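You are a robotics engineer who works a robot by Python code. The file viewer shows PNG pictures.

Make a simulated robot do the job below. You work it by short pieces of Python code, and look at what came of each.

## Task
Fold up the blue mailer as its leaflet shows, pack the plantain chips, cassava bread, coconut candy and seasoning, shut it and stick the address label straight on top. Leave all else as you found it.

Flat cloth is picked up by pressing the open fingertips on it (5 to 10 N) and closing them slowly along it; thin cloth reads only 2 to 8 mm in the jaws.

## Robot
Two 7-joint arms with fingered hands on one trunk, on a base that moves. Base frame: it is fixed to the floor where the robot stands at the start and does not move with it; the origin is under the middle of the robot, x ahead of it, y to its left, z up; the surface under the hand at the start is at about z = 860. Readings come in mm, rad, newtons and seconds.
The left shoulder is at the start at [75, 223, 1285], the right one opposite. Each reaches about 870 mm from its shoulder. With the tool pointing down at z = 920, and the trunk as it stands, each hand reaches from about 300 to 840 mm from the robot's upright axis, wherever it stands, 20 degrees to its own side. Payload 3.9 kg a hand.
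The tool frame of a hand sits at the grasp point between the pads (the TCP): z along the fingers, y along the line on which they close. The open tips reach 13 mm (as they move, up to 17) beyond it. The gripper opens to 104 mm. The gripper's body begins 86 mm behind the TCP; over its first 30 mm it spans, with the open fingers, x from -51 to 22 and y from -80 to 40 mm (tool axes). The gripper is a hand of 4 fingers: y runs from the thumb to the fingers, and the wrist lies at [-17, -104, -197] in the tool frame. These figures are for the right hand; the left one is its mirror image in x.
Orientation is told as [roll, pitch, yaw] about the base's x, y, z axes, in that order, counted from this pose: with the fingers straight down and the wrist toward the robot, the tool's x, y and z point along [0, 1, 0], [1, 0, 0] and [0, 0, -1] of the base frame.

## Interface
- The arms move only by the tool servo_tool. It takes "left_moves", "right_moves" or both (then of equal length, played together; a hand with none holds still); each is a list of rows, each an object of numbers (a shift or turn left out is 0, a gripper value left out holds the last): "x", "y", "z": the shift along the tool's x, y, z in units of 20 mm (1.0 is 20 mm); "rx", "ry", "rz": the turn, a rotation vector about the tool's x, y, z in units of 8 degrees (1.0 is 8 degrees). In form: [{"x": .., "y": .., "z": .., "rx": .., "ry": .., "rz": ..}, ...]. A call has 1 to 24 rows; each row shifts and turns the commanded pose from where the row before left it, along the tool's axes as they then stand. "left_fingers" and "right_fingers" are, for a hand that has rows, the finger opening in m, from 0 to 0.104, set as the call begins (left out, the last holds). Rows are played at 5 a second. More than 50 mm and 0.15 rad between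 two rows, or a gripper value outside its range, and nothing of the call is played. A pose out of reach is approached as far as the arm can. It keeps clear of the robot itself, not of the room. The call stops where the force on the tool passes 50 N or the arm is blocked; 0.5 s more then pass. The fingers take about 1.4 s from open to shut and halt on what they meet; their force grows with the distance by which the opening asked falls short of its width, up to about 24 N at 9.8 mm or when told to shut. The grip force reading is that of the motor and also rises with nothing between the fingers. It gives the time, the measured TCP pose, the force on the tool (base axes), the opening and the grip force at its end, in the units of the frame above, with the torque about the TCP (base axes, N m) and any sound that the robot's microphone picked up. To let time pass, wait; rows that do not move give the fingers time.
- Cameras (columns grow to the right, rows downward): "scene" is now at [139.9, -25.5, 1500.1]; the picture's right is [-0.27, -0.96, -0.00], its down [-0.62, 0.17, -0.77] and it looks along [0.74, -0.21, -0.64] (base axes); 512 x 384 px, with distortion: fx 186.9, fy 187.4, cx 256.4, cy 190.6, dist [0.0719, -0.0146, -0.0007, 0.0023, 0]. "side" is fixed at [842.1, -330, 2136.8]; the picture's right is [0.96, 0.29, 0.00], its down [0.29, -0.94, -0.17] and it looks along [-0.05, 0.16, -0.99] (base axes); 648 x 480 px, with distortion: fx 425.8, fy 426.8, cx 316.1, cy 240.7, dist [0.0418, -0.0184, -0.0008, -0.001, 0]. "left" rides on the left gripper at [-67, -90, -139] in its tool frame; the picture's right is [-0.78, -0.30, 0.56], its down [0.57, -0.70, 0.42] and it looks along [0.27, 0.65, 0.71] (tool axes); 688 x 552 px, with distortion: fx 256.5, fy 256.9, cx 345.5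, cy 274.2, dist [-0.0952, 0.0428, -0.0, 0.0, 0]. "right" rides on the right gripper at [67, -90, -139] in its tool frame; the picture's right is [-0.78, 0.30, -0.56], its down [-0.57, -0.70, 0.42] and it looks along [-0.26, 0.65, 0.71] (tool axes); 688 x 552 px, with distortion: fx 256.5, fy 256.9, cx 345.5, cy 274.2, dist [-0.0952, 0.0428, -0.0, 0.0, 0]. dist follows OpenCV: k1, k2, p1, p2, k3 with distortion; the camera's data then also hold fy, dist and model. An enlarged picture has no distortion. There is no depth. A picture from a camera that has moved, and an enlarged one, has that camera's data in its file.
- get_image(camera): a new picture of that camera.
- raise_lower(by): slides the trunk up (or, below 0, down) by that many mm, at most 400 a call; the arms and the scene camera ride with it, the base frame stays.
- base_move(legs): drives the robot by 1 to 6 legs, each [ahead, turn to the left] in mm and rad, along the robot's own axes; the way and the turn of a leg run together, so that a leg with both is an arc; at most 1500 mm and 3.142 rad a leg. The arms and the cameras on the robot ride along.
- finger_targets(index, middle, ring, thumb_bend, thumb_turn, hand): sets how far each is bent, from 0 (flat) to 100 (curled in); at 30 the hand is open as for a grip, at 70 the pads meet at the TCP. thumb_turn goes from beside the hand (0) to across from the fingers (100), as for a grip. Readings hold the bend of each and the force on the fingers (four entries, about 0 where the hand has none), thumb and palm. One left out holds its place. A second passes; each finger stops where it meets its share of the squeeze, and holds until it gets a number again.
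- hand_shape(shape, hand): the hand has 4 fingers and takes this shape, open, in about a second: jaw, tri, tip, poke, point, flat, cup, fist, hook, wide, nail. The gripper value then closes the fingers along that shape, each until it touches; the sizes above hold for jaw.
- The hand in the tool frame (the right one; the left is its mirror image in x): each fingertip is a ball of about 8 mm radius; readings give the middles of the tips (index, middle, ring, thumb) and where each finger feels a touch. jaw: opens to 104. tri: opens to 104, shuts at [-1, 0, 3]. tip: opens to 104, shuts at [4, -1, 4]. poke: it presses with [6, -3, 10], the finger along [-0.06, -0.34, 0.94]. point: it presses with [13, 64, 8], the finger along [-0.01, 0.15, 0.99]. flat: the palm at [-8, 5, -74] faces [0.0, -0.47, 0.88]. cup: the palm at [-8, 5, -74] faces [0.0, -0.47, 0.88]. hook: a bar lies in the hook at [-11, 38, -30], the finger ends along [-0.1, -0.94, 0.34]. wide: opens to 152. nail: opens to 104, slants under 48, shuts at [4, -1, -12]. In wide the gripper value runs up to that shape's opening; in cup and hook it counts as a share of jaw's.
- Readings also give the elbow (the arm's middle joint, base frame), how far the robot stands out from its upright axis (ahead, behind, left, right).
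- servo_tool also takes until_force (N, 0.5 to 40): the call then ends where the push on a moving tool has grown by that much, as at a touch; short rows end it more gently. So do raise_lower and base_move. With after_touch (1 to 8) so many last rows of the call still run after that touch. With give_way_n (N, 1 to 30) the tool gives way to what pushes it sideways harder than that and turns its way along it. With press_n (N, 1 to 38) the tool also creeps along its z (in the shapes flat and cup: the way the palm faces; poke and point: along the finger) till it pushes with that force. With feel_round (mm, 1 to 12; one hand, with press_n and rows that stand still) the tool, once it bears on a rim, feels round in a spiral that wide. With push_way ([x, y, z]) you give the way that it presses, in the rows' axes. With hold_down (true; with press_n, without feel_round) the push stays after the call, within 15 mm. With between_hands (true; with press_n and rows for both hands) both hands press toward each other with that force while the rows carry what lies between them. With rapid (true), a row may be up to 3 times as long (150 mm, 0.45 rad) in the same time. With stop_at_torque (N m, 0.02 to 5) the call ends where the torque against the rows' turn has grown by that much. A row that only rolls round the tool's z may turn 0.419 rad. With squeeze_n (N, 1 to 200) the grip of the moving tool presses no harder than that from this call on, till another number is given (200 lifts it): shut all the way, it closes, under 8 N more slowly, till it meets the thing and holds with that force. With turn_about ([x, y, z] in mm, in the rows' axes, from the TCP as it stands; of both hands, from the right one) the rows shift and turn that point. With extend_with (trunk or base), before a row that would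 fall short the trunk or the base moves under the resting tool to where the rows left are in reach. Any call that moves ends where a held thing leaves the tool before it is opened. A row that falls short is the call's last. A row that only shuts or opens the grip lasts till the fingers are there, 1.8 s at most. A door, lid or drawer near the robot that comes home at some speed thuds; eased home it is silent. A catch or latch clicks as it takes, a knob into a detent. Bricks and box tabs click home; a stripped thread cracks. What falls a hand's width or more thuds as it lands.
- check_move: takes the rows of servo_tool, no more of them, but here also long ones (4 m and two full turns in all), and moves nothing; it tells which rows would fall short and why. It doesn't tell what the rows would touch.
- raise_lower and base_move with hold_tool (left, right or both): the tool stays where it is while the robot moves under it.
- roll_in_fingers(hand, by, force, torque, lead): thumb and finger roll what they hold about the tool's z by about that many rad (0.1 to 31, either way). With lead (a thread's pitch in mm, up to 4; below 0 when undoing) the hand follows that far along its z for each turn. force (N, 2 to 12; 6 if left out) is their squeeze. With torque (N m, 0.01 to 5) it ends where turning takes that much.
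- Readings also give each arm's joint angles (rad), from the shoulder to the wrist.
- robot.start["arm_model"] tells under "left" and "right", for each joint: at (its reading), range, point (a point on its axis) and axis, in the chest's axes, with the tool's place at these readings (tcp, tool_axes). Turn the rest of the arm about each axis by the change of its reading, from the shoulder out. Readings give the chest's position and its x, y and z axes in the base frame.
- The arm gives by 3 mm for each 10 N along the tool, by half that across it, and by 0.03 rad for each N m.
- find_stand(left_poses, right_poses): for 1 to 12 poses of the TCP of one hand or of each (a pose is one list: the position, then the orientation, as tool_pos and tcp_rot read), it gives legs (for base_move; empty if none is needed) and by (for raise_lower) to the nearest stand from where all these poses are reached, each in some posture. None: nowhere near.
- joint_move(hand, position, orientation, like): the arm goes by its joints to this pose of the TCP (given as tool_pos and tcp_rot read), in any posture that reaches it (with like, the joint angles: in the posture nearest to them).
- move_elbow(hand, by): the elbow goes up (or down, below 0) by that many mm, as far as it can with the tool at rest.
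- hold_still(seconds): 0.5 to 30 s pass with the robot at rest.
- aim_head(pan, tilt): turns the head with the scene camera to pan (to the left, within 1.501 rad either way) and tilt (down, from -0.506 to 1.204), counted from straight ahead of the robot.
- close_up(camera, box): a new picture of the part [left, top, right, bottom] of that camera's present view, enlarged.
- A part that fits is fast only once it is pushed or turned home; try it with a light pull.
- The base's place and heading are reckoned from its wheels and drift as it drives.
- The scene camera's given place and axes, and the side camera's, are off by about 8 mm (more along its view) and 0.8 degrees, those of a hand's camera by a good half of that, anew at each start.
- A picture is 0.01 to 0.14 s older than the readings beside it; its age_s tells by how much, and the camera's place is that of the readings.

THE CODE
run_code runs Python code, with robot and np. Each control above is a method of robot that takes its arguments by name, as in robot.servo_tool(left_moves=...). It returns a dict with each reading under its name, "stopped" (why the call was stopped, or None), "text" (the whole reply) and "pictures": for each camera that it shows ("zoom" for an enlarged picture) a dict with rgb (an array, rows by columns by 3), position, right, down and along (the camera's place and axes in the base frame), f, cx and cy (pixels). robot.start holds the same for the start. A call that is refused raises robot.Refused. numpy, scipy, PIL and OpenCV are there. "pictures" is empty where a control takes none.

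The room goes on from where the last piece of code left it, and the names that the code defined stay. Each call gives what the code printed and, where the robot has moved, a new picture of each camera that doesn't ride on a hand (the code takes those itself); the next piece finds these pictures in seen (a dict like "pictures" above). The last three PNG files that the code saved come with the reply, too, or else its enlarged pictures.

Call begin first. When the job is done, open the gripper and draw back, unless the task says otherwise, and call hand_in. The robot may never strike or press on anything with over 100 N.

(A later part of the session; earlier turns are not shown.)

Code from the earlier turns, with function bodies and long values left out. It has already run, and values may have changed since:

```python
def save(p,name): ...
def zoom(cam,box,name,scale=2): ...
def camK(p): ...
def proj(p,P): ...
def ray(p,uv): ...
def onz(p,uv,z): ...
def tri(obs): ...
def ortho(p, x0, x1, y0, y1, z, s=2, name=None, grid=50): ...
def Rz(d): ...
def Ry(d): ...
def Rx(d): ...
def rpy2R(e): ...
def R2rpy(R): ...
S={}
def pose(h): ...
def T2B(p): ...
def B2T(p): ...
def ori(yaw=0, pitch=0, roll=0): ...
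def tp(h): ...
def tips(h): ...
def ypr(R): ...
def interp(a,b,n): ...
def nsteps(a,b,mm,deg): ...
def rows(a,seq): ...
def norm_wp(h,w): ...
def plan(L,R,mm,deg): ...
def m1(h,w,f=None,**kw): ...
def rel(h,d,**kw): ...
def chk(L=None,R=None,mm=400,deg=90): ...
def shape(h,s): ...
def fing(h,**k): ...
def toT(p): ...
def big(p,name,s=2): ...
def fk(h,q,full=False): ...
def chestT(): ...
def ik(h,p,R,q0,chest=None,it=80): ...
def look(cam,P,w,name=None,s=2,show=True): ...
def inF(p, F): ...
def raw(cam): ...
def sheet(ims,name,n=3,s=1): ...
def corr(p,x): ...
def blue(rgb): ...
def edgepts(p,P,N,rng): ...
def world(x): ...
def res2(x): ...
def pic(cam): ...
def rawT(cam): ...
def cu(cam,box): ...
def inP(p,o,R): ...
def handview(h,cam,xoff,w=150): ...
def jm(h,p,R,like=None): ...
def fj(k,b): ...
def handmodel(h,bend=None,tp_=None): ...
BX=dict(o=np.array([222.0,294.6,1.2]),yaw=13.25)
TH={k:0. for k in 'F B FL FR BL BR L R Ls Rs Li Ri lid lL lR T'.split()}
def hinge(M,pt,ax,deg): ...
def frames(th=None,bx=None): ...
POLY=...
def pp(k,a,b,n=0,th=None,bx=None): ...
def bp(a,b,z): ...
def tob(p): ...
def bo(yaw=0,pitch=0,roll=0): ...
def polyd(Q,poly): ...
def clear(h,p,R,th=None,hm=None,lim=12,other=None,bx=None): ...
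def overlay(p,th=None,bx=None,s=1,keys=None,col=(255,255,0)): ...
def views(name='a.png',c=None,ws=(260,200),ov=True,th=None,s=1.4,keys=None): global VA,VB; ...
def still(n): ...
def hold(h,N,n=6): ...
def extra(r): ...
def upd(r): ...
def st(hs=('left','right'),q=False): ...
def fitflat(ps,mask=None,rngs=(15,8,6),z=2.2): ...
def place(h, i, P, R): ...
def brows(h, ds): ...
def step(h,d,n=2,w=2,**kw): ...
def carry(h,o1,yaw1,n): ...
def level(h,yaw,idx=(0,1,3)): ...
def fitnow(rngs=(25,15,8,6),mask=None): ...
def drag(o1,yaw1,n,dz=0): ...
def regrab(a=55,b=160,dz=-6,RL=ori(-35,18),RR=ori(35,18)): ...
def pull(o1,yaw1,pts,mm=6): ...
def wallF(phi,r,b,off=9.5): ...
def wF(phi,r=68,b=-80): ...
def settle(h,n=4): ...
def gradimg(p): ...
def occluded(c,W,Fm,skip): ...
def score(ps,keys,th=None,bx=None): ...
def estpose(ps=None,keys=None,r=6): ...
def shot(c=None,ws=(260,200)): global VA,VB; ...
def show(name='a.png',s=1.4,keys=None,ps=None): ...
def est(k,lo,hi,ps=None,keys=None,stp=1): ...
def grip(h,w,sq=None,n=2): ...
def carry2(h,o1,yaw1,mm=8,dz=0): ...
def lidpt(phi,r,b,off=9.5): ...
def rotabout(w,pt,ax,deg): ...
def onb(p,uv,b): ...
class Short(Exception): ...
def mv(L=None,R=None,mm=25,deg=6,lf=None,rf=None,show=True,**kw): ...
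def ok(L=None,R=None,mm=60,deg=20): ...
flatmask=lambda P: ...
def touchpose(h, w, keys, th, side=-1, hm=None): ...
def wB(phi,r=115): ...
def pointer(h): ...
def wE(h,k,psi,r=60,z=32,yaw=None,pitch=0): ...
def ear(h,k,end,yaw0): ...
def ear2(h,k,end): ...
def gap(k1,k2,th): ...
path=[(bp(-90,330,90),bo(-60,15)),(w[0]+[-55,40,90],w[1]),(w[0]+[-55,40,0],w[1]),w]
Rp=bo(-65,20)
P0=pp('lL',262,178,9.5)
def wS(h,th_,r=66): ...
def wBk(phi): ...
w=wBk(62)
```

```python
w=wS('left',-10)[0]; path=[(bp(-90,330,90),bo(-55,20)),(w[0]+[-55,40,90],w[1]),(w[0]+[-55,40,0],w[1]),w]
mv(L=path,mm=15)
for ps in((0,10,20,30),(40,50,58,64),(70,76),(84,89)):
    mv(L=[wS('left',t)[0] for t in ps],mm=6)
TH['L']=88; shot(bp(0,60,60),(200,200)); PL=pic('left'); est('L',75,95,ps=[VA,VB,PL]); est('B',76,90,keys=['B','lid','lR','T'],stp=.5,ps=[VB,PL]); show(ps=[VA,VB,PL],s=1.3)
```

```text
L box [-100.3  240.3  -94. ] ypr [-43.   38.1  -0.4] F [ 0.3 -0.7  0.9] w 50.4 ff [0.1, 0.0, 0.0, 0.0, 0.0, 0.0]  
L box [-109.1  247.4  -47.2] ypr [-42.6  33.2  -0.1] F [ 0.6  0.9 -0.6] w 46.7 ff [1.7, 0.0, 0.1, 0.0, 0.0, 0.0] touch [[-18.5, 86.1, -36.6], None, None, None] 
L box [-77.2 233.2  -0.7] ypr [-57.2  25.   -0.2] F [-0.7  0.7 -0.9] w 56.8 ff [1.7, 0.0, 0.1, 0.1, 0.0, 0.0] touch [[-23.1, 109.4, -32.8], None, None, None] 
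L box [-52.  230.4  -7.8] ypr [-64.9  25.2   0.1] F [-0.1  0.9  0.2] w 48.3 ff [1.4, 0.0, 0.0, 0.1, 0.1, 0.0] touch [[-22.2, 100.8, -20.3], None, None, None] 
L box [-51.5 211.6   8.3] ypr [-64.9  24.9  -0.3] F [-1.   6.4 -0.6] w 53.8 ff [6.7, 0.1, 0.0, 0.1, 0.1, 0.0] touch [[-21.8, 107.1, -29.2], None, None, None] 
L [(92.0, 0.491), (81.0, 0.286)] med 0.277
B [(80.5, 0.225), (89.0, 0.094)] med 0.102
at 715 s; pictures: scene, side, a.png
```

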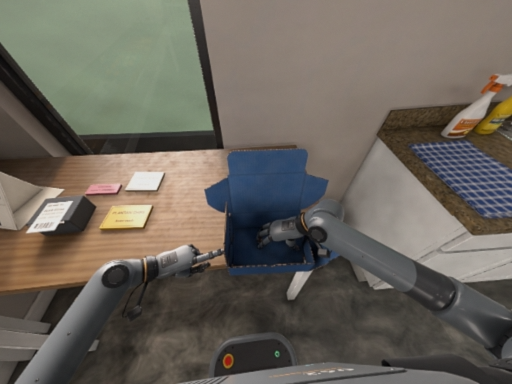

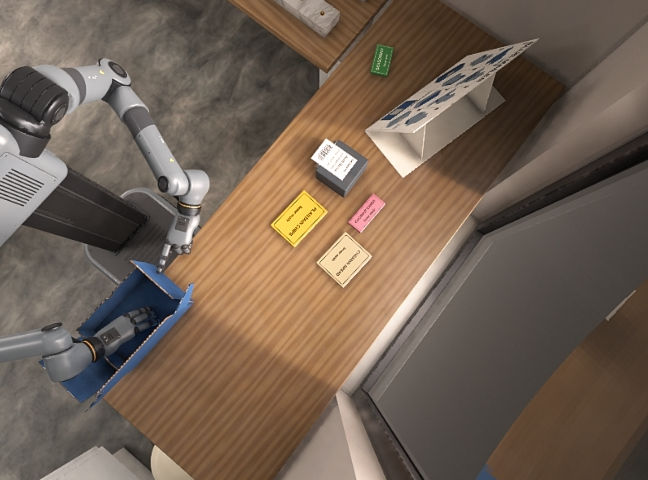

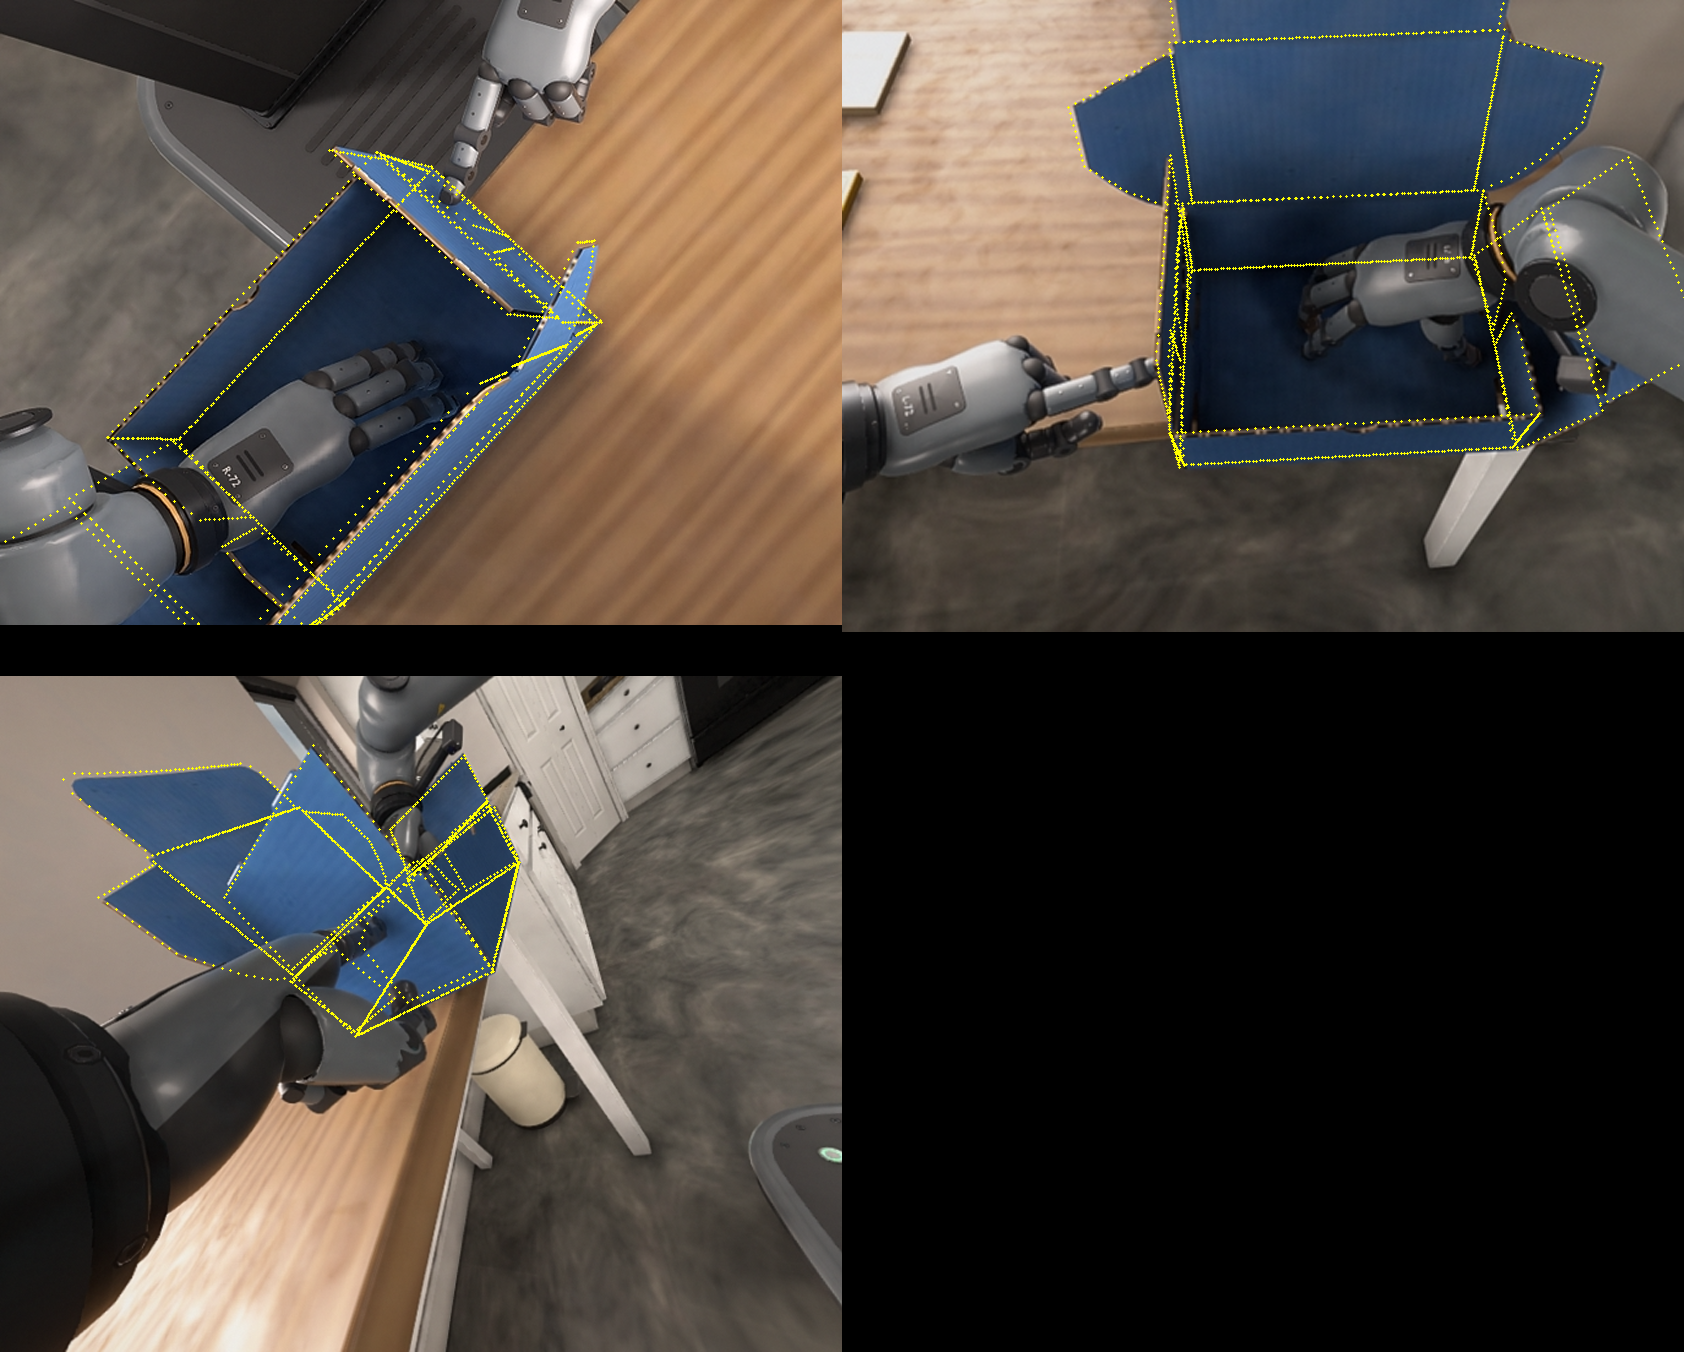

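```python
mv(L=[wS('left',t)[0] for t in (82,75,65,55,47)],mm=8,show=False)
mv(L=(tp('left')[0]+[-10,70,10],None),show=False); mv(L=(bp(-20,340,110),bo(-85,40)),show=False)
shape('left','jaw'); grip('left',58)
rel('right',[0,0,28],show=False); grip('right',50); mv(R=(bp(2,-62,20),bo(80,0)),mm=10); hold('right',15,8)
shot(bp(0,30,60),(220,220)); est('L',45,75); estpose(keys=['L','Li','F','floor','R']); est('B',76,90,keys=['B','lid','lR','T'],stp=.5); est('lL',8,35,ps=[VA,VB,pic('left')])
def jawtips(w):
    y=w/2+8.2; return np.array([[np.interp(w,[0,104],[7,12]),y,4],[-11,y,4],[np.interp(w,[0,104],[-30,-35]),y,0.3],[0,-y-.3,np.interp(w,[0,50,104],[3,3.4,1])]])
def jawmodel(h,w):
    b=np.interp(w,[0,51,104,152],[70,50,30,14]); return handmodel(h,[b,b,b,b,100],jawtips(w))
def rollpose(h,g,th0=91,a=3):
    s=1 if h=='left' else -1; k='L' if s==1 else 'R'; th={k:th0,k+'s':g/2,k+'i':g/2}
    sl=np.interp(g,[0,135,180],[64,62,58]); F=tob(pp(k+'i',a,s*(215.5+sl),-10,th=th))
    if g<=85: w=60; pitch=np.interp(g,[0,45,85],[55,33,14])
    else:
        T=np.array([a,s*(126+9.5-(th0-90)*1.0),np.interp(g,[90,110,135,150,165,180],[72,68,60,50,38,28])]); d=F-T
        w=np.linalg.norm(d)-16.7; pitch=np.degrees(np.arctan2(d[2],-s*d[1]))
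    R=bo(-90*s,pitch); t=jawtips(w)[1]*[-s,1,1]
    return (bp(*F)-R@t,R),w,pitch,th
for g,t0 in [(0,55),(0,70),(0,91),(20,91),(45,91),(65,91),(85,91),(95,91),(110,91),(125,91),(140,91),(155,91),(170,91),(180,90)]:
    w,op,pt,th=rollpose('left',g,t0); q=ik('left',*w,S['left_joint angles']); print(g,t0,round(op),round(pt),clear('left',*w,th=th,hm=jawmodel('left',op),other=True,lim=9),round(q[3],2))
```

```text
L box [-19.8 339.3 109.9] ypr [-85.2  40.2   0.3] F [ 0.1 -0.2  1. ] w 57.2 ff [0.1, 0.1, 0.0, 0.1, 0.1, 0.0]  
R box [ -1.1 -36.   27.4] ypr [79.9  1.4  0.2] F [-0.4  0.   0.4] w 50.0 ff [0.0, 0.1, 0.0, 0.1, 0.0, 0.0]  
R box [  3.  -62.1  21.6] ypr [80.  -0.1  0.1] F [-0.1  0.1 -1. ] w 50.0 ff [0.0, 0.1, 0.1, 0.0, 0.0, 0.1]  
R box [  2.9 -62.2  16.2] ypr [80.   0.1 -0.2] F [-2.1 -1.8 16.8] w 49.2 ff [4.5, 1.7, 0.0, 0.1, 10.6, 0.0] touch [[13.5, 34.4, 12.8], [-10.4, 30.9, 13.1], None, [4.0, -39.1, 12.7]] 
L [(56.0, 0.513), (68.0, 0.252)] med 0.247
pose [46.28, 243.99, -3.09] 0.503
B [(80.5, 0.435), (76.0, 0.372), (89.5, 0.2)] med 0.276
lL [(17.0, 0.535)] med 0.34
0 55 60 55 Li:mid2 -4 0.41
0 70 60 55 Li:mid3 1 0.48
0 91 60 55 Li:mid3 1 0.58
20 91 60 45 Li:idx3 1 0.5
45 91 60 33 Li:idx3 1 0.39
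65 91 60 24 L:th3 8, Ls:th3 8, Li:idx3 1 0.34
85 91 60 14 FL:th3 5, L:th3 -1, Ls:th3 -1, Li:mid3 1 0.33
95 91 64 15 FL:th3 -2, L:th3 1, Ls:th3 5, Li:mid3 1 0.35
110 91 61 5 FL:th3 -2, L:th3 1, Ls:th3 5, Li:idx3 1 0.34
125 91 55 -4 FL:th3 -3, L:th3 0, Ls:th2 6, Li:mid3 1 0.36
140 91 47 -11 FL:th3 -3, L:th3 0, Ls:th2 4, Li:mid3 1 0.38
155 91 35 -13 FL:th3 -3, L:th3 -0, Ls:th2 4, Li:mid3 1 0.4
170 91 19 -11 FL:th3 -3, L:th3 -0, Ls:th1 8, Li:idx3 1 0.41
180 90 9 -4 FL:th3 -2, BL:ring3 6, L:th3 0, Li:mid3 1 0.4
at 732 s; pictures: scene, side, 891_zoom.png, 894_zoom.png
```

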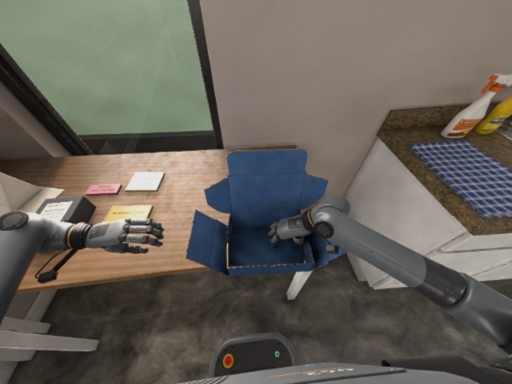

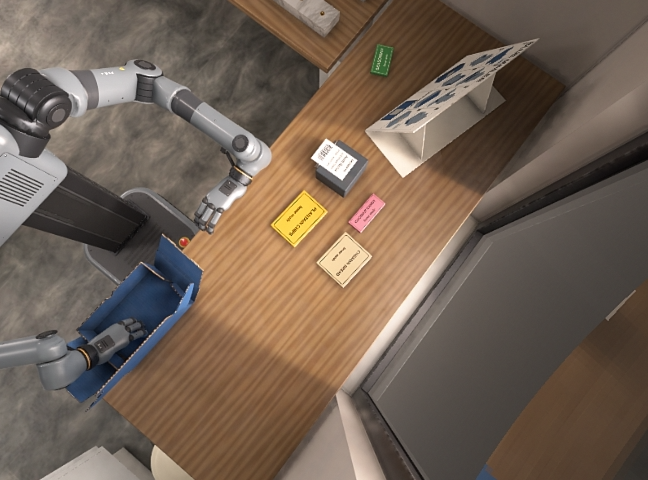

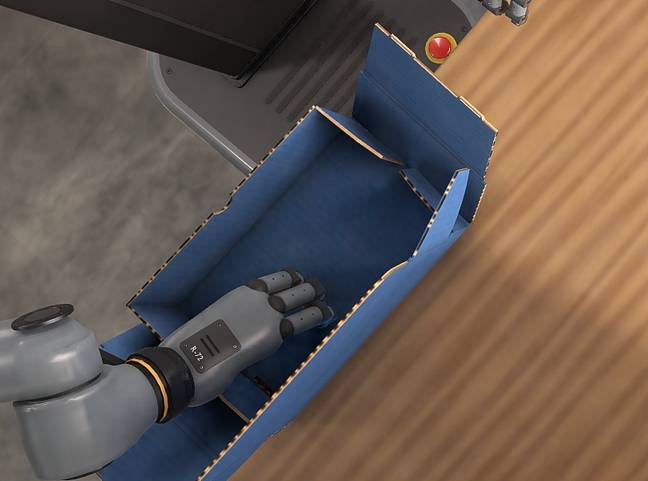

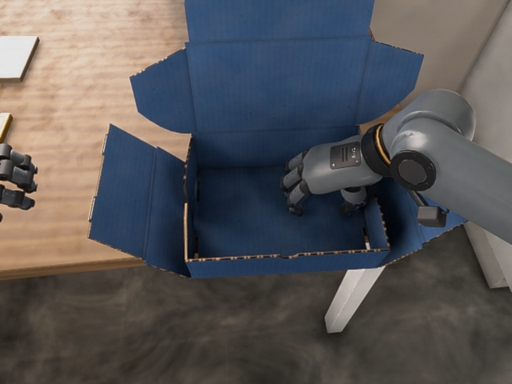

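```python
def RP(h,g,t0=91): return rollpose(h,g,t0)[0]
w=RP('left',0,48); mv(L=[(w[0]+[0,30,-5],w[1]),w],lf=60,mm=15)
mv(L=[RP('left',0,t) for t in (56,65,75,85,91)],mm=7)
for gs in((10,20,30),(40,50,60),(70,80)):
    mv(L=[RP('left',g) for g in gs],mm=5); st(['right'])
TH.update(L=91,Ls=40,Li=40); shot(bp(0,60,60),(180,180)); PL=pic('left'); PR=pic('right'); show(ps=[VA,VB,PL,PR],s=1.3)
```

```text
L box [ -8.2 260.2  79.4] ypr [-90.2  54.7  -0. ] F [0.4 1.1 0.6] w 59.2 ff [0.0, 0.0, 0.1, 0.0, 0.0, 0.0]  
L box [ -8.2 160.4 126.6] ypr [-89.6  55.2  -0.6] F [-1.   0.8 -0.4] w 59.3 ff [0.4, 0.2, 0.0, 0.0, 0.0, 0.0] touch [[-5.6, 40.8, 11.5], None, None, None] 
L box [ -6.2 131.4 130.4] ypr [-90.2  40.7   0.5] F [0.7 2.7 0.7] w 59.2 ff [1.8, 0.1, 0.0, 0.1, 0.1, 0.1] touch [[-11.2, 39.5, 12.0], None, None, None] 
R box [  2.2 -58.7  17.4] ypr [80.1 -0.2 -0.2] F [ 0.2 -0.  15.8] w 49.5 ff [3.9, 2.5, 0.0, 0.1, 9.4, 0.0] touch [[13.3, 33.9, 13.3], [-10.0, 31.0, 12.3], None, [4.1, -37.2, 12.9]] 
L box [ -8.9 106.5 113.8] ypr [-89.8  25.9  -0.1] F [0.4 1.6 1.8] w 59.8 ff [1.6, 0.4, 0.0, 0.0, 0.1, 0.1] touch [[-15.0, 40.1, 13.6], [10.7, 36.1, 12.4], None, None] 
R box [  2.4 -58.2  17.1] ypr [80.  -0.1 -0.2] F [ 0.5  1.6 14. ] w 50.8 ff [3.8, 1.6, 0.1, 0.0, 9.1, 0.0] touch [[13.9, 34.8, 12.1], [-10.4, 31.1, 12.3], None, [4.4, -37.9, 13.4]] 
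L box [ -7.9  97.5 103.4] ypr [-90.2  16.3   0. ] F [0.7 1.2 3.1] w 59.8 ff [0.0, 1.9, 0.0, 0.0, 1.2, 0.0] touch [None, [10.5, 36.9, 12.8], None, [0.0, -34.0, 9.3]] 
R box [  2.4 -58.1  17.2] ypr [80.2  0.2 -0.3] F [-0.7  0.6 14.4] w 50.6 ff [5.5, 3.3, 0.1, 0.1, 5.4, 0.0] touch [[13.7, 35.3, 14.4], [-9.9, 32.4, 12.5], None, [3.6, -37.8, 12.5]]
at 743 s; pictures: scene, side, a.png
```

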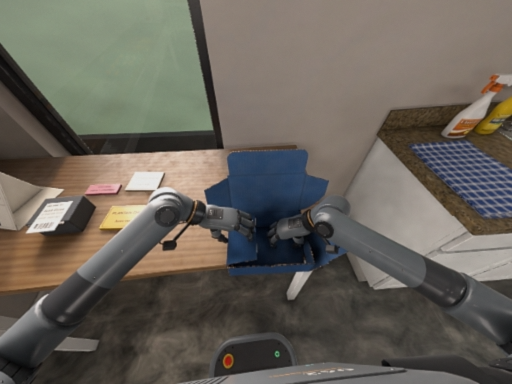

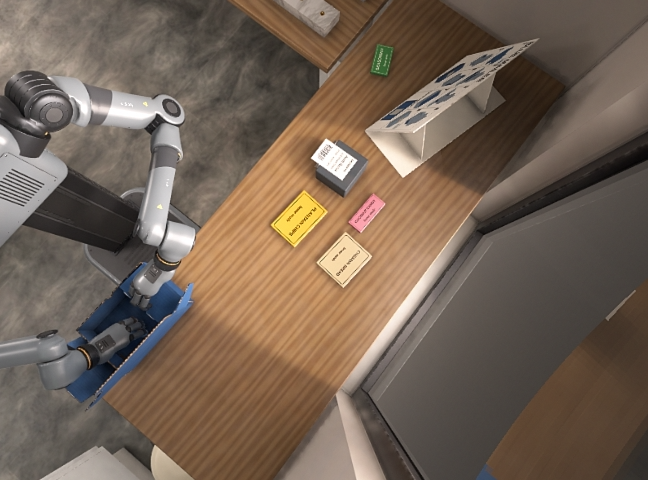

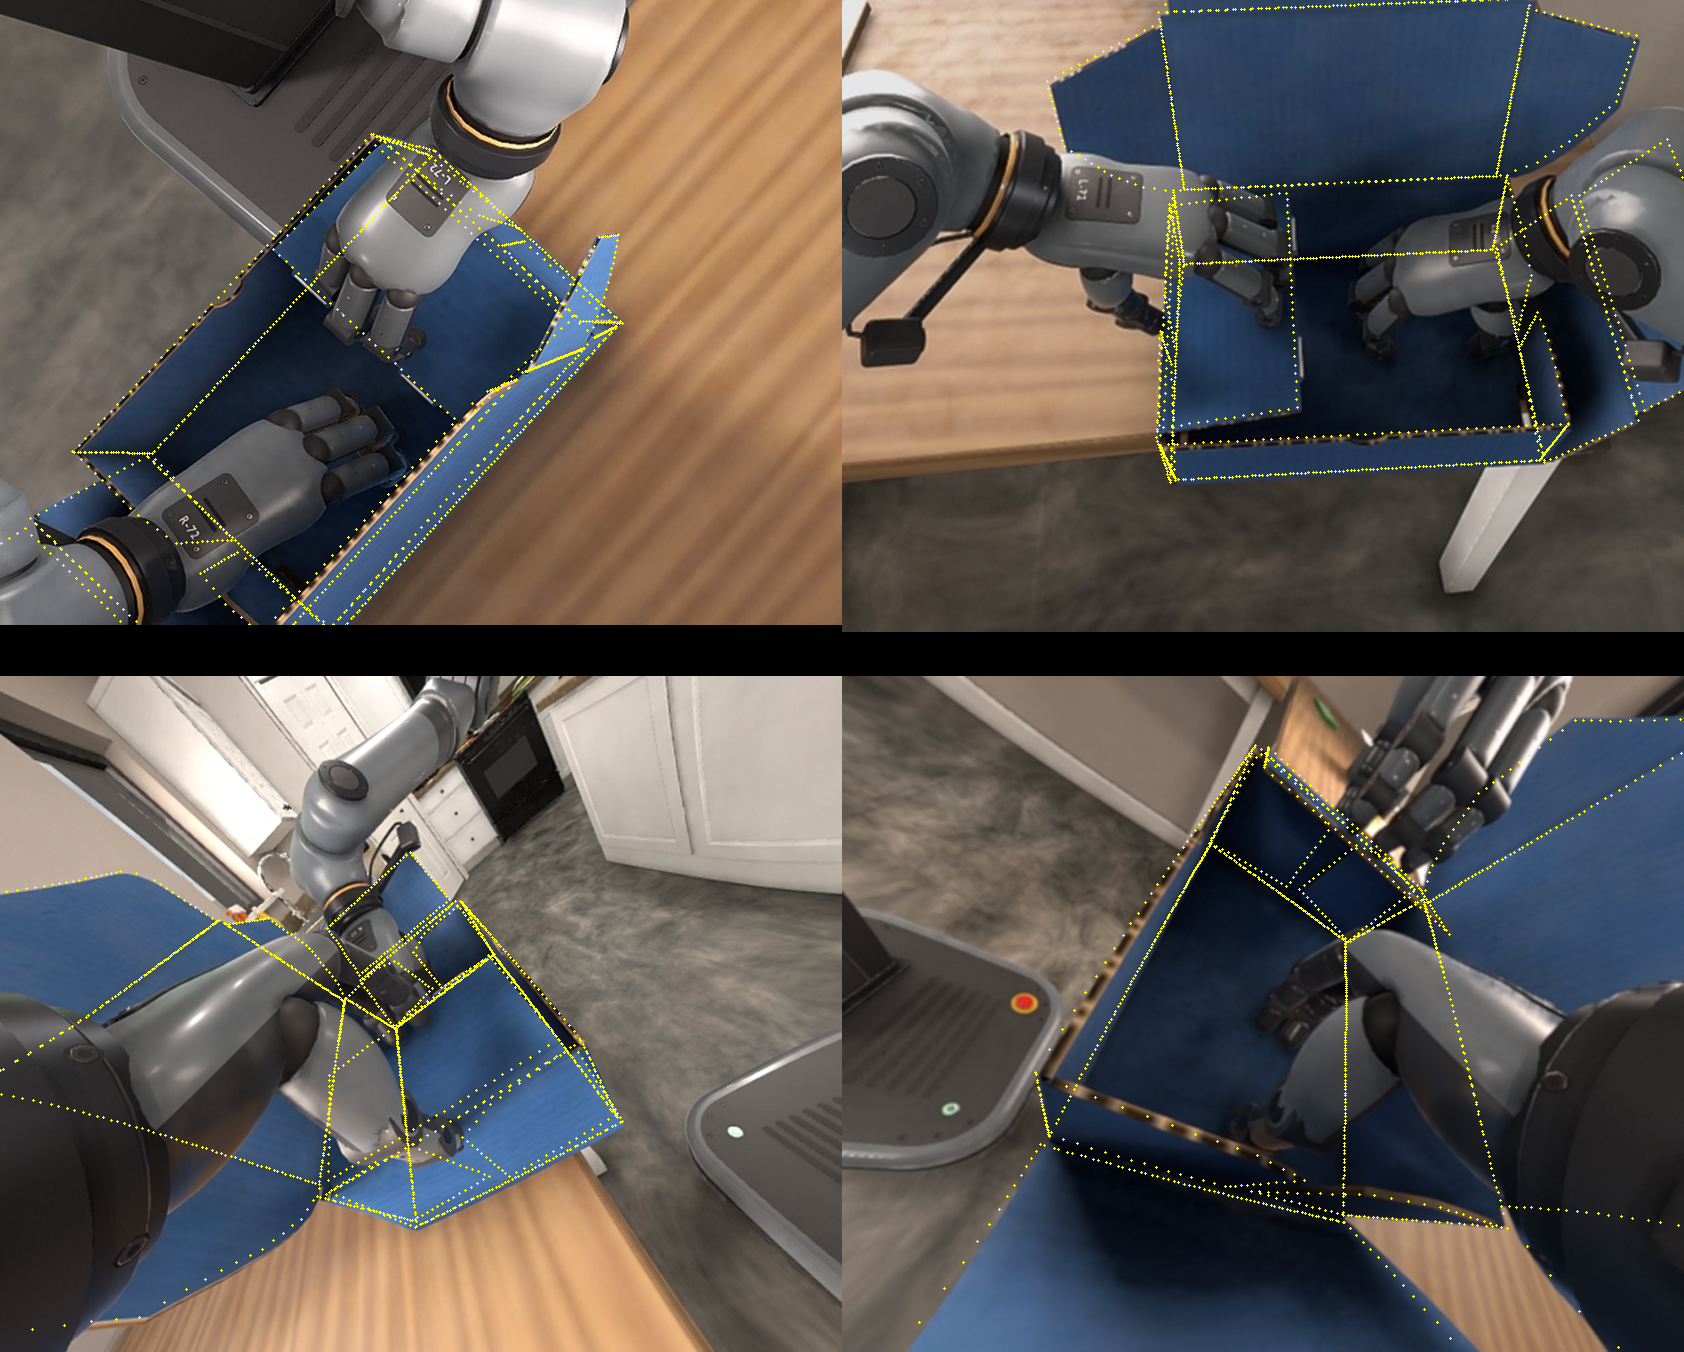

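```python
def rollstep(h,g,extra_w=0,t0=91,mm=4):
    w,op,pt,th=rollpose(h,g,t0); m1(h,w,f=max(0,op+extra_w),mm=mm,deg=3,show=False); print(g,round(op),end=' '); st([h]); TH.update(th)
mv(L=RP('left',82),lf=68,mm=4,show=False)
for g,e in((92,3),(102,1),(112,0),(122,0),(132,0),(142,0),(150,0)): rollstep('left',g,e)
shot(bp(0,60,60),(180,180)); PL=pic('left'); PR=pic('right'); show(ps=[VA,VB,PL,PR],s=1.3)
```

```text
92 65 L box [-8.9 97.3 86.2] ypr [-90.1  17.   -0.4] F [ 0.4 -0.2  2. ] w 68.8 ff [0.0, 1.7, 0.0, 0.0, 0.2, 0.0] touch [None, [13.3, 41.3, 12.6], None, None] 
102 63 L box [-7.6 98.5 80.5] ypr [-89.7  10.3   0.1] F [-0.8  2.5  1.6] w 59.4 ff [0.0, 1.5, 0.1, 0.1, 2.2, 0.0] touch [None, [10.2, 37.4, 13.2], None, [-0.4, -31.0, 4.2]] 
112 60 L box [-7.6 95.6 75.7] ypr [-90.    4.2   0.4] F [-0.6  1.6  3.5] w 61.4 ff [0.0, 2.1, 0.0, 0.0, 1.7, 0.0] touch [None, [8.1, 36.3, 12.9], None, [-0.1, -32.9, 3.6]] 
122 57 L box [-8.7 98.6 66.1] ypr [-90.2  -2.1  -0.1] F [-0.7  3.4  4.2] w 53.5 ff [0.2, 1.8, 0.0, 0.0, 2.7, 0.1] touch [None, [11.2, 33.2, 12.4], None, [-0.2, -30.0, 2.7]] 
132 52 L box [-8.7 99.4 60.2] ypr [-90.2  -7.7  -0.3] F [-0.6  2.7  3.1] w 51.1 ff [0.9, 1.2, 0.0, 0.1, 4.1, 0.1] touch [[-10.8, 27.7, 10.0], [12.8, 31.4, 12.2], None, [0.3, -28.8, 1.6]] 
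142 46 L box [ -7.7 104.2  53.3] ypr [-89.6 -11.5   0.5] F [-0.2  5.8  5.6] w 41.7 ff [1.6, 0.6, 0.0, 0.1, 7.4, 0.0] touch [[-9.1, 20.5, 8.2], [12.2, 26.0, 11.9], None, [0.2, -24.1, 1.8]] 
150 39 L box [ -7.2 105.9  49.2] ypr [-90.  -12.7  -0.2] F [0.3 4.7 5.3] w 38.9 ff [1.3, 0.9, 0.0, 0.0, 7.9, 0.0] touch [[-9.7, 18.7, 7.2], [14.2, 22.0, 11.9], None, [-0.7, -23.5, 1.2]]
at 751 s; pictures: scene, side, a.png
```

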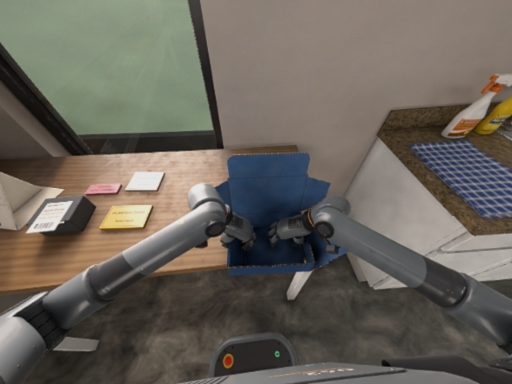

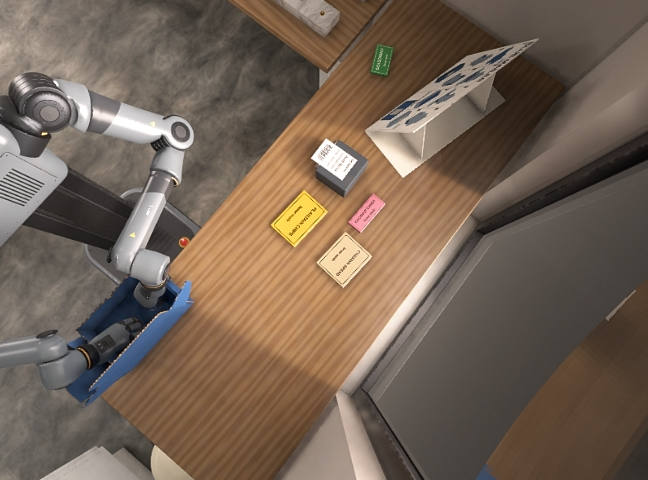

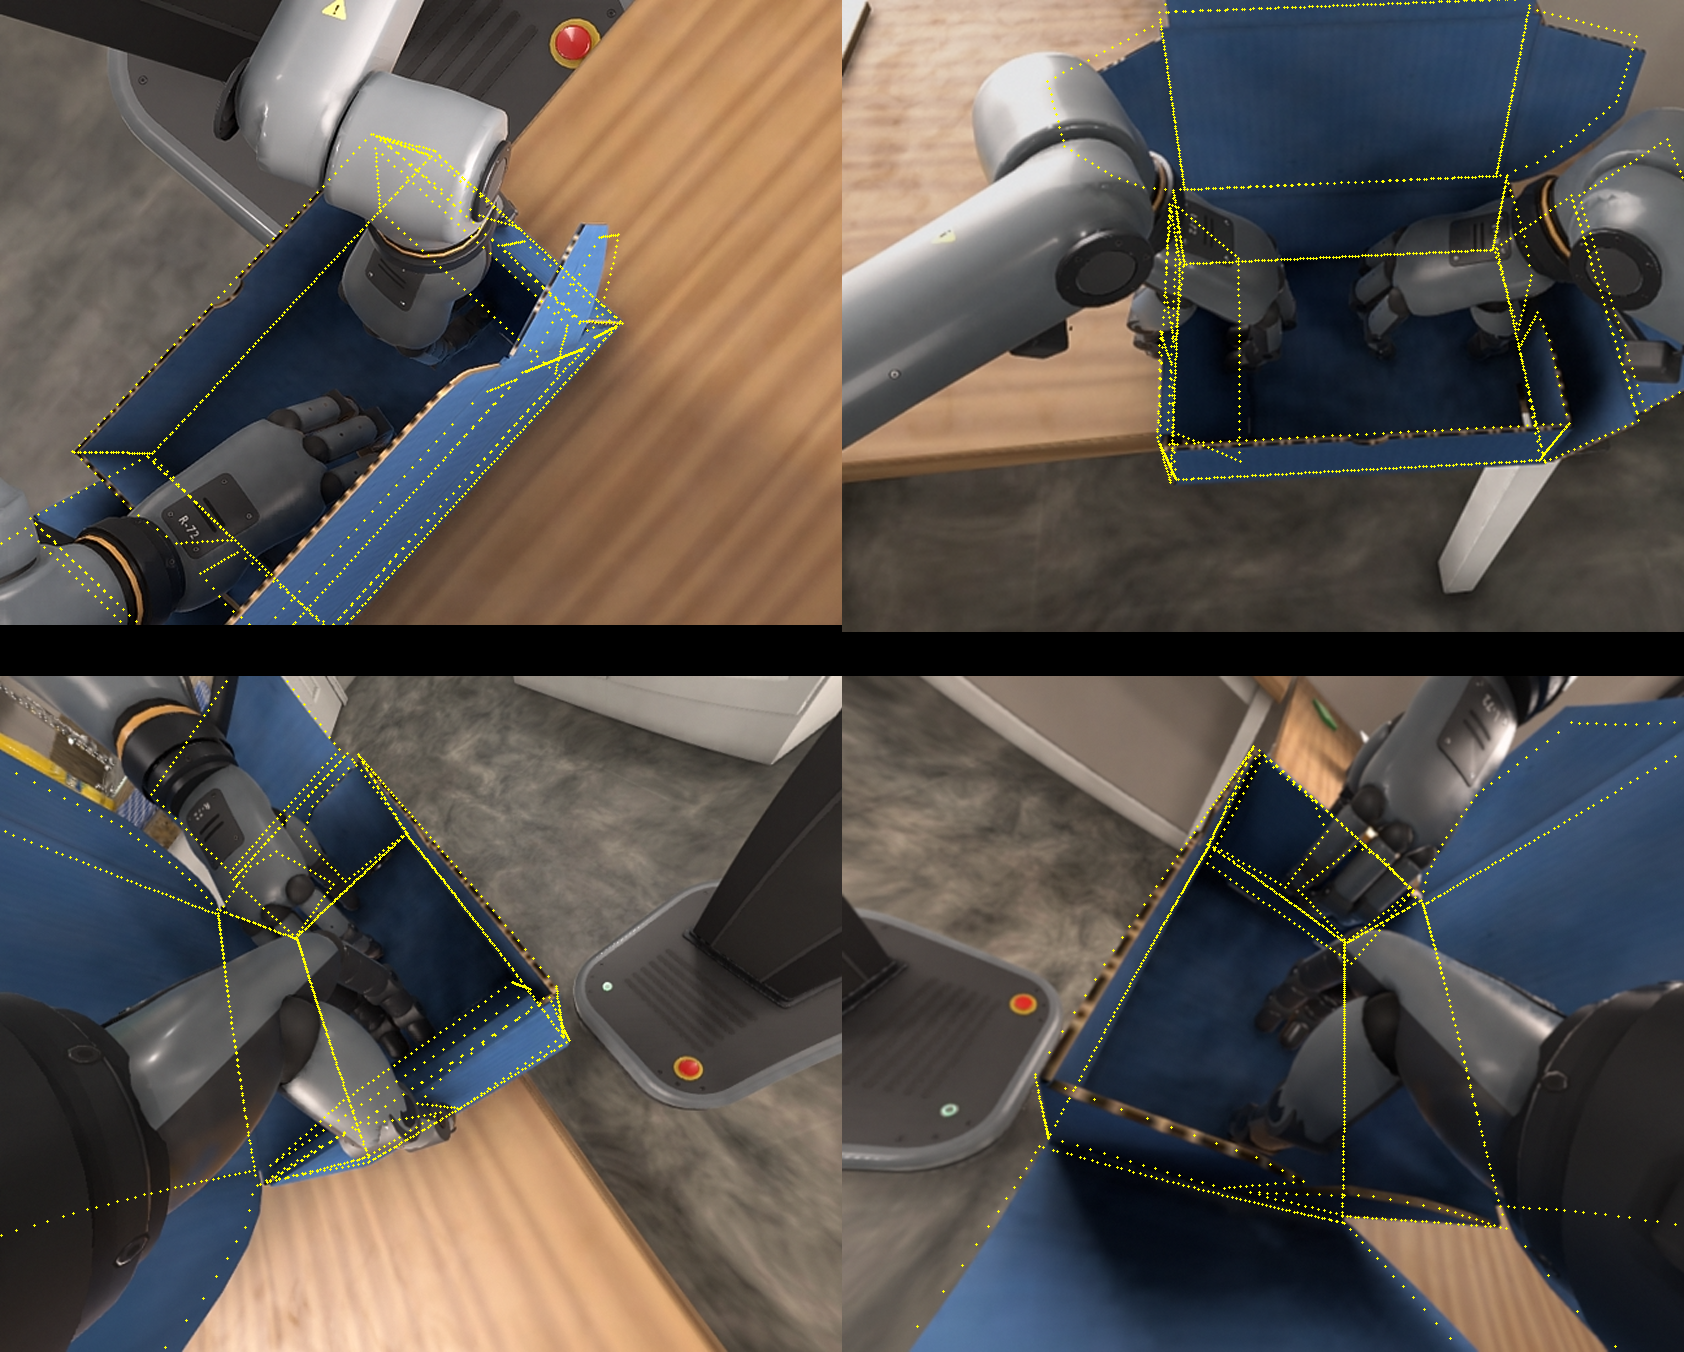

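```python
for g,e,t0 in((157,1,90),(164,0,89.5),(171,0,89.5),(177,-1,89.5)): rollstep('left',g,e,t0)
grip('left',0); print(S['text'][-300:])
shot(bp(0,60,60),(180,180)); PL=pic('left'); PR=look('right',bp(0,115,20),220); sheet([PR['rgb'],PL['rgb']],'a.png',2,1.3)
```

```text
157 33 L box [ -9.  109.5  41.6] ypr [-90.  -12.2   0. ] F [-0.3  5.7  4.3] w 32.3 ff [2.0, 0.3, 0.0, 0.0, 7.6, 0.0] touch [[-9.1, 15.5, 6.8], None, None, [1.0, -18.5, 1.6]] 
164 26 L box [ -8.5 114.2  39.9] ypr [-89.9 -10.4   0.2] F [-1.   6.3  4.5] w 25.5 ff [2.9, 0.9, 0.0, 0.0, 9.5, 0.1] touch [[-8.0, 12.4, 5.8], [10.8, 11.9, 5.9], None, [0.9, -14.6, 1.1]] 
171 19 L box [ -7.9 116.8  38.7] ypr [-90.4  -8.6  -0.1] F [-2.9  2.4 13.7] w 22.7 ff [7.8, 4.4, 0.1, 0.0, 13.8, 0.1] touch [[-7.9, 11.8, 4.9], [10.3, 13.7, 7.8], None, [0.2, -13.3, 1.1]] 
177 13 L box [ -7.1 118.1  36.3] ypr [-90.   -5.6   0.2] F [-0.9  0.  21.3] w 21.1 ff [13.9, 6.3, 2.2, 0.0, 22.0, 0.1] touch [[-7.8, 11.0, 3.5], [10.7, 11.4, 6.2], [31.3, 10.0, 1.6], [0.8, -11.0, 1.1]] 
L box [ -7.1 118.3  36.1] ypr [-90.   -5.7   0.1] F [-0.8  2.1 20.4] w 20.7 ff [13.6, 5.8, 1.7, 0.0, 21.2, 0.0] touch [[-8.0, 9.9, 4.9], [11.3, 10.2, 4.9], [30.5, 8.9, 0.1], [1.3, -11.0, 0.3]] 
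 1106.4]
trunk travel left (down, up): [-738.0, 202.0]
robot x, y, heading: [16.9, -258.5, -0.367]
stands out: [474.0, 243.0, 457.0, 526.0]
chest position: [15.6, -257.7, 1285.7]
chest axes: [[0.9327, -0.3608, 0.0028], [0.3608, 0.9327, -0.0006], [-0.0024, 0.0016, 1.0]]
head pan, tilt: [-0.099, 0.85]
at 756 s; pictures: scene, side, a.png
```

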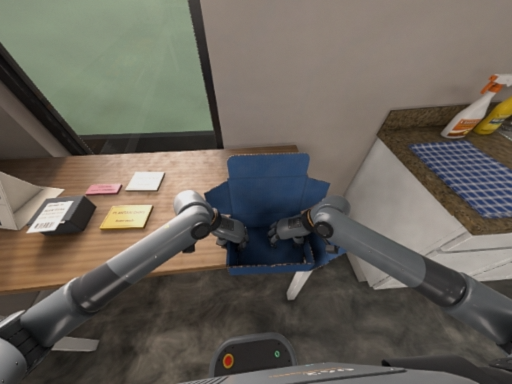

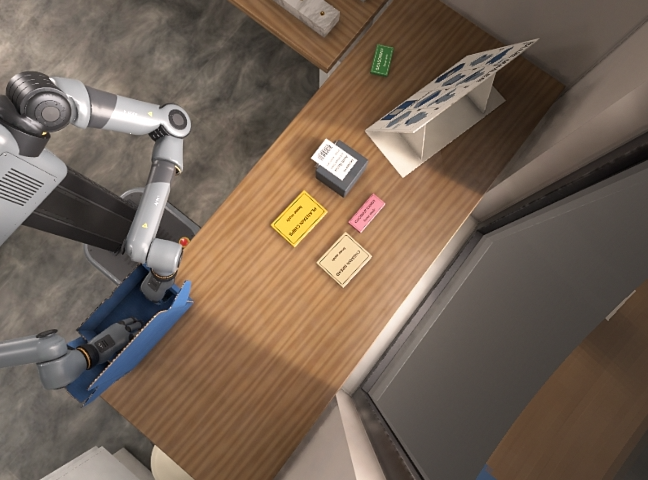

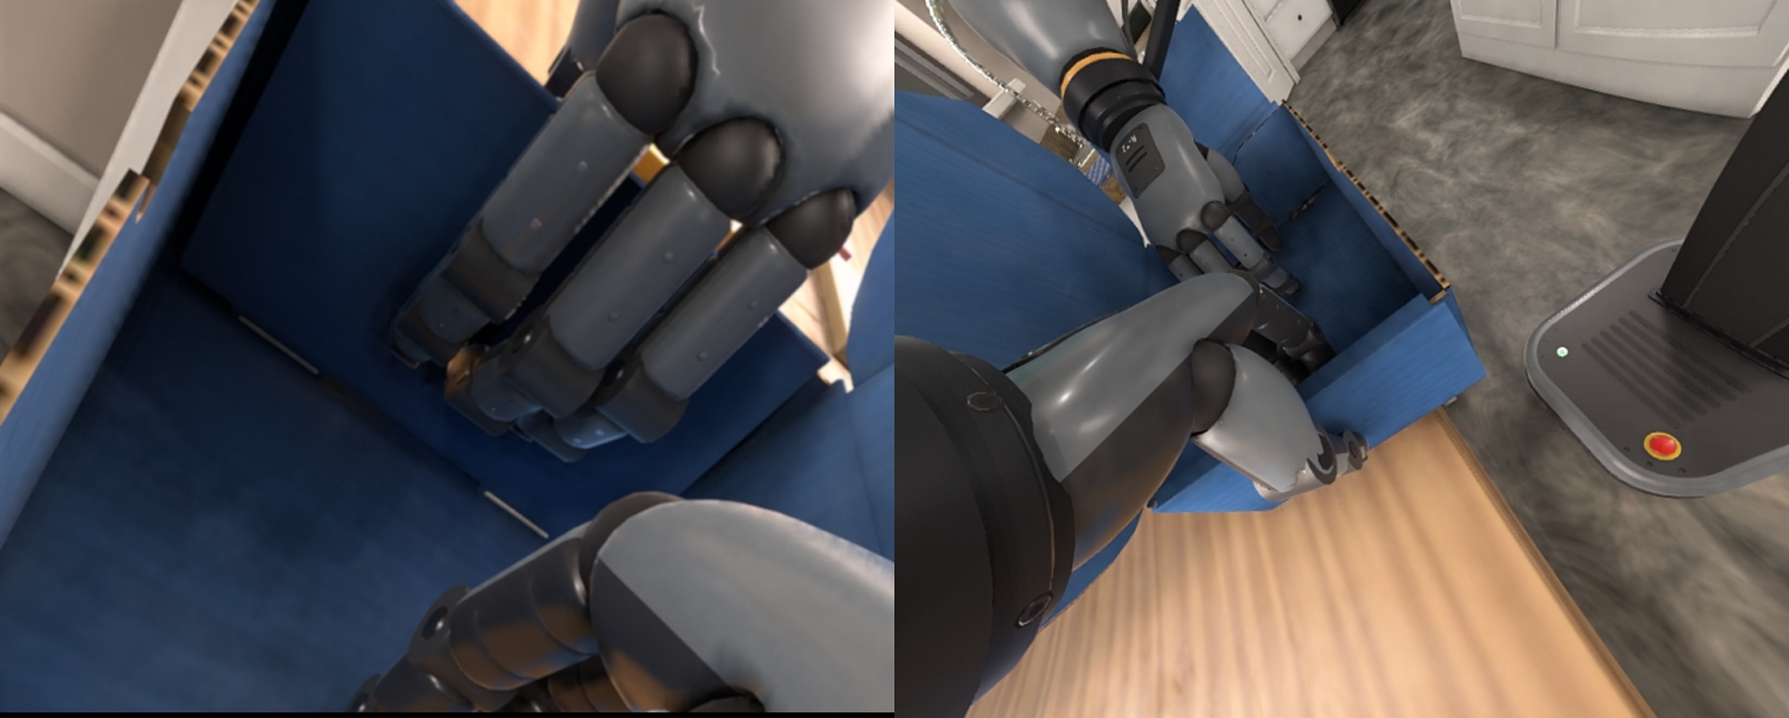

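```python
for k in range(4):
    r=step('left',[0,0.3,2.5],left_fingers=0); st(['left'])
    if S['left_gripper_width']<11: break
PL=pic('left'); PR=look('right',bp(0,115,20),220); sheet([PR['rgb'],PL['rgb']],'a.png',2,1.3)
```

```text
L box [ -7.8 119.2  34.9] ypr [-90.   -5.8  -0.1] F [-1.9  2.6 16.6] w 19.9 ff [12.3, 4.8, 1.2, 0.0, 20.1, 0.0] touch [[-8.7, 9.3, 4.1], [11.3, 9.2, 3.6], [30.7, 9.2, 1.0], [1.0, -10.2, 0.7]] 
L box [ -8.5 121.2  36. ] ypr [-90.   -5.8   0. ] F [-2.1  2.  10.2] w 18.8 ff [11.0, 4.2, 1.0, 0.1, 18.0, 0.0] touch [[-7.6, 9.2, 3.8], [11.0, 9.0, 3.0], [30.8, 7.9, 0.7], [0.5, -8.1, 0.2]] 
L box [ -8.8 123.   35.7] ypr [-89.9  -6.   -0.2] F [-0.7  4.8  6.7] w 13.1 ff [9.7, 4.2, 0.2, 0.0, 18.8, 0.0] touch [[-8.1, 4.8, 2.7], [11.3, 4.5, 3.5], None, [0.8, -4.5, 0.0]] 
L box [ -8.6 123.2  35.8] ypr [-89.9  -6.1  -0.3] F [-0.7  4.4  4.1] w 10.7 ff [9.6, 4.5, 1.7, 0.0, 20.2, 0.1] touch [[-8.4, 4.9, 3.1], [10.5, 5.0, 2.9], [29.4, 5.3, 0.1], [1.1, -5.3, 0.2]]
at 761 s; pictures: scene, side, a.png
```

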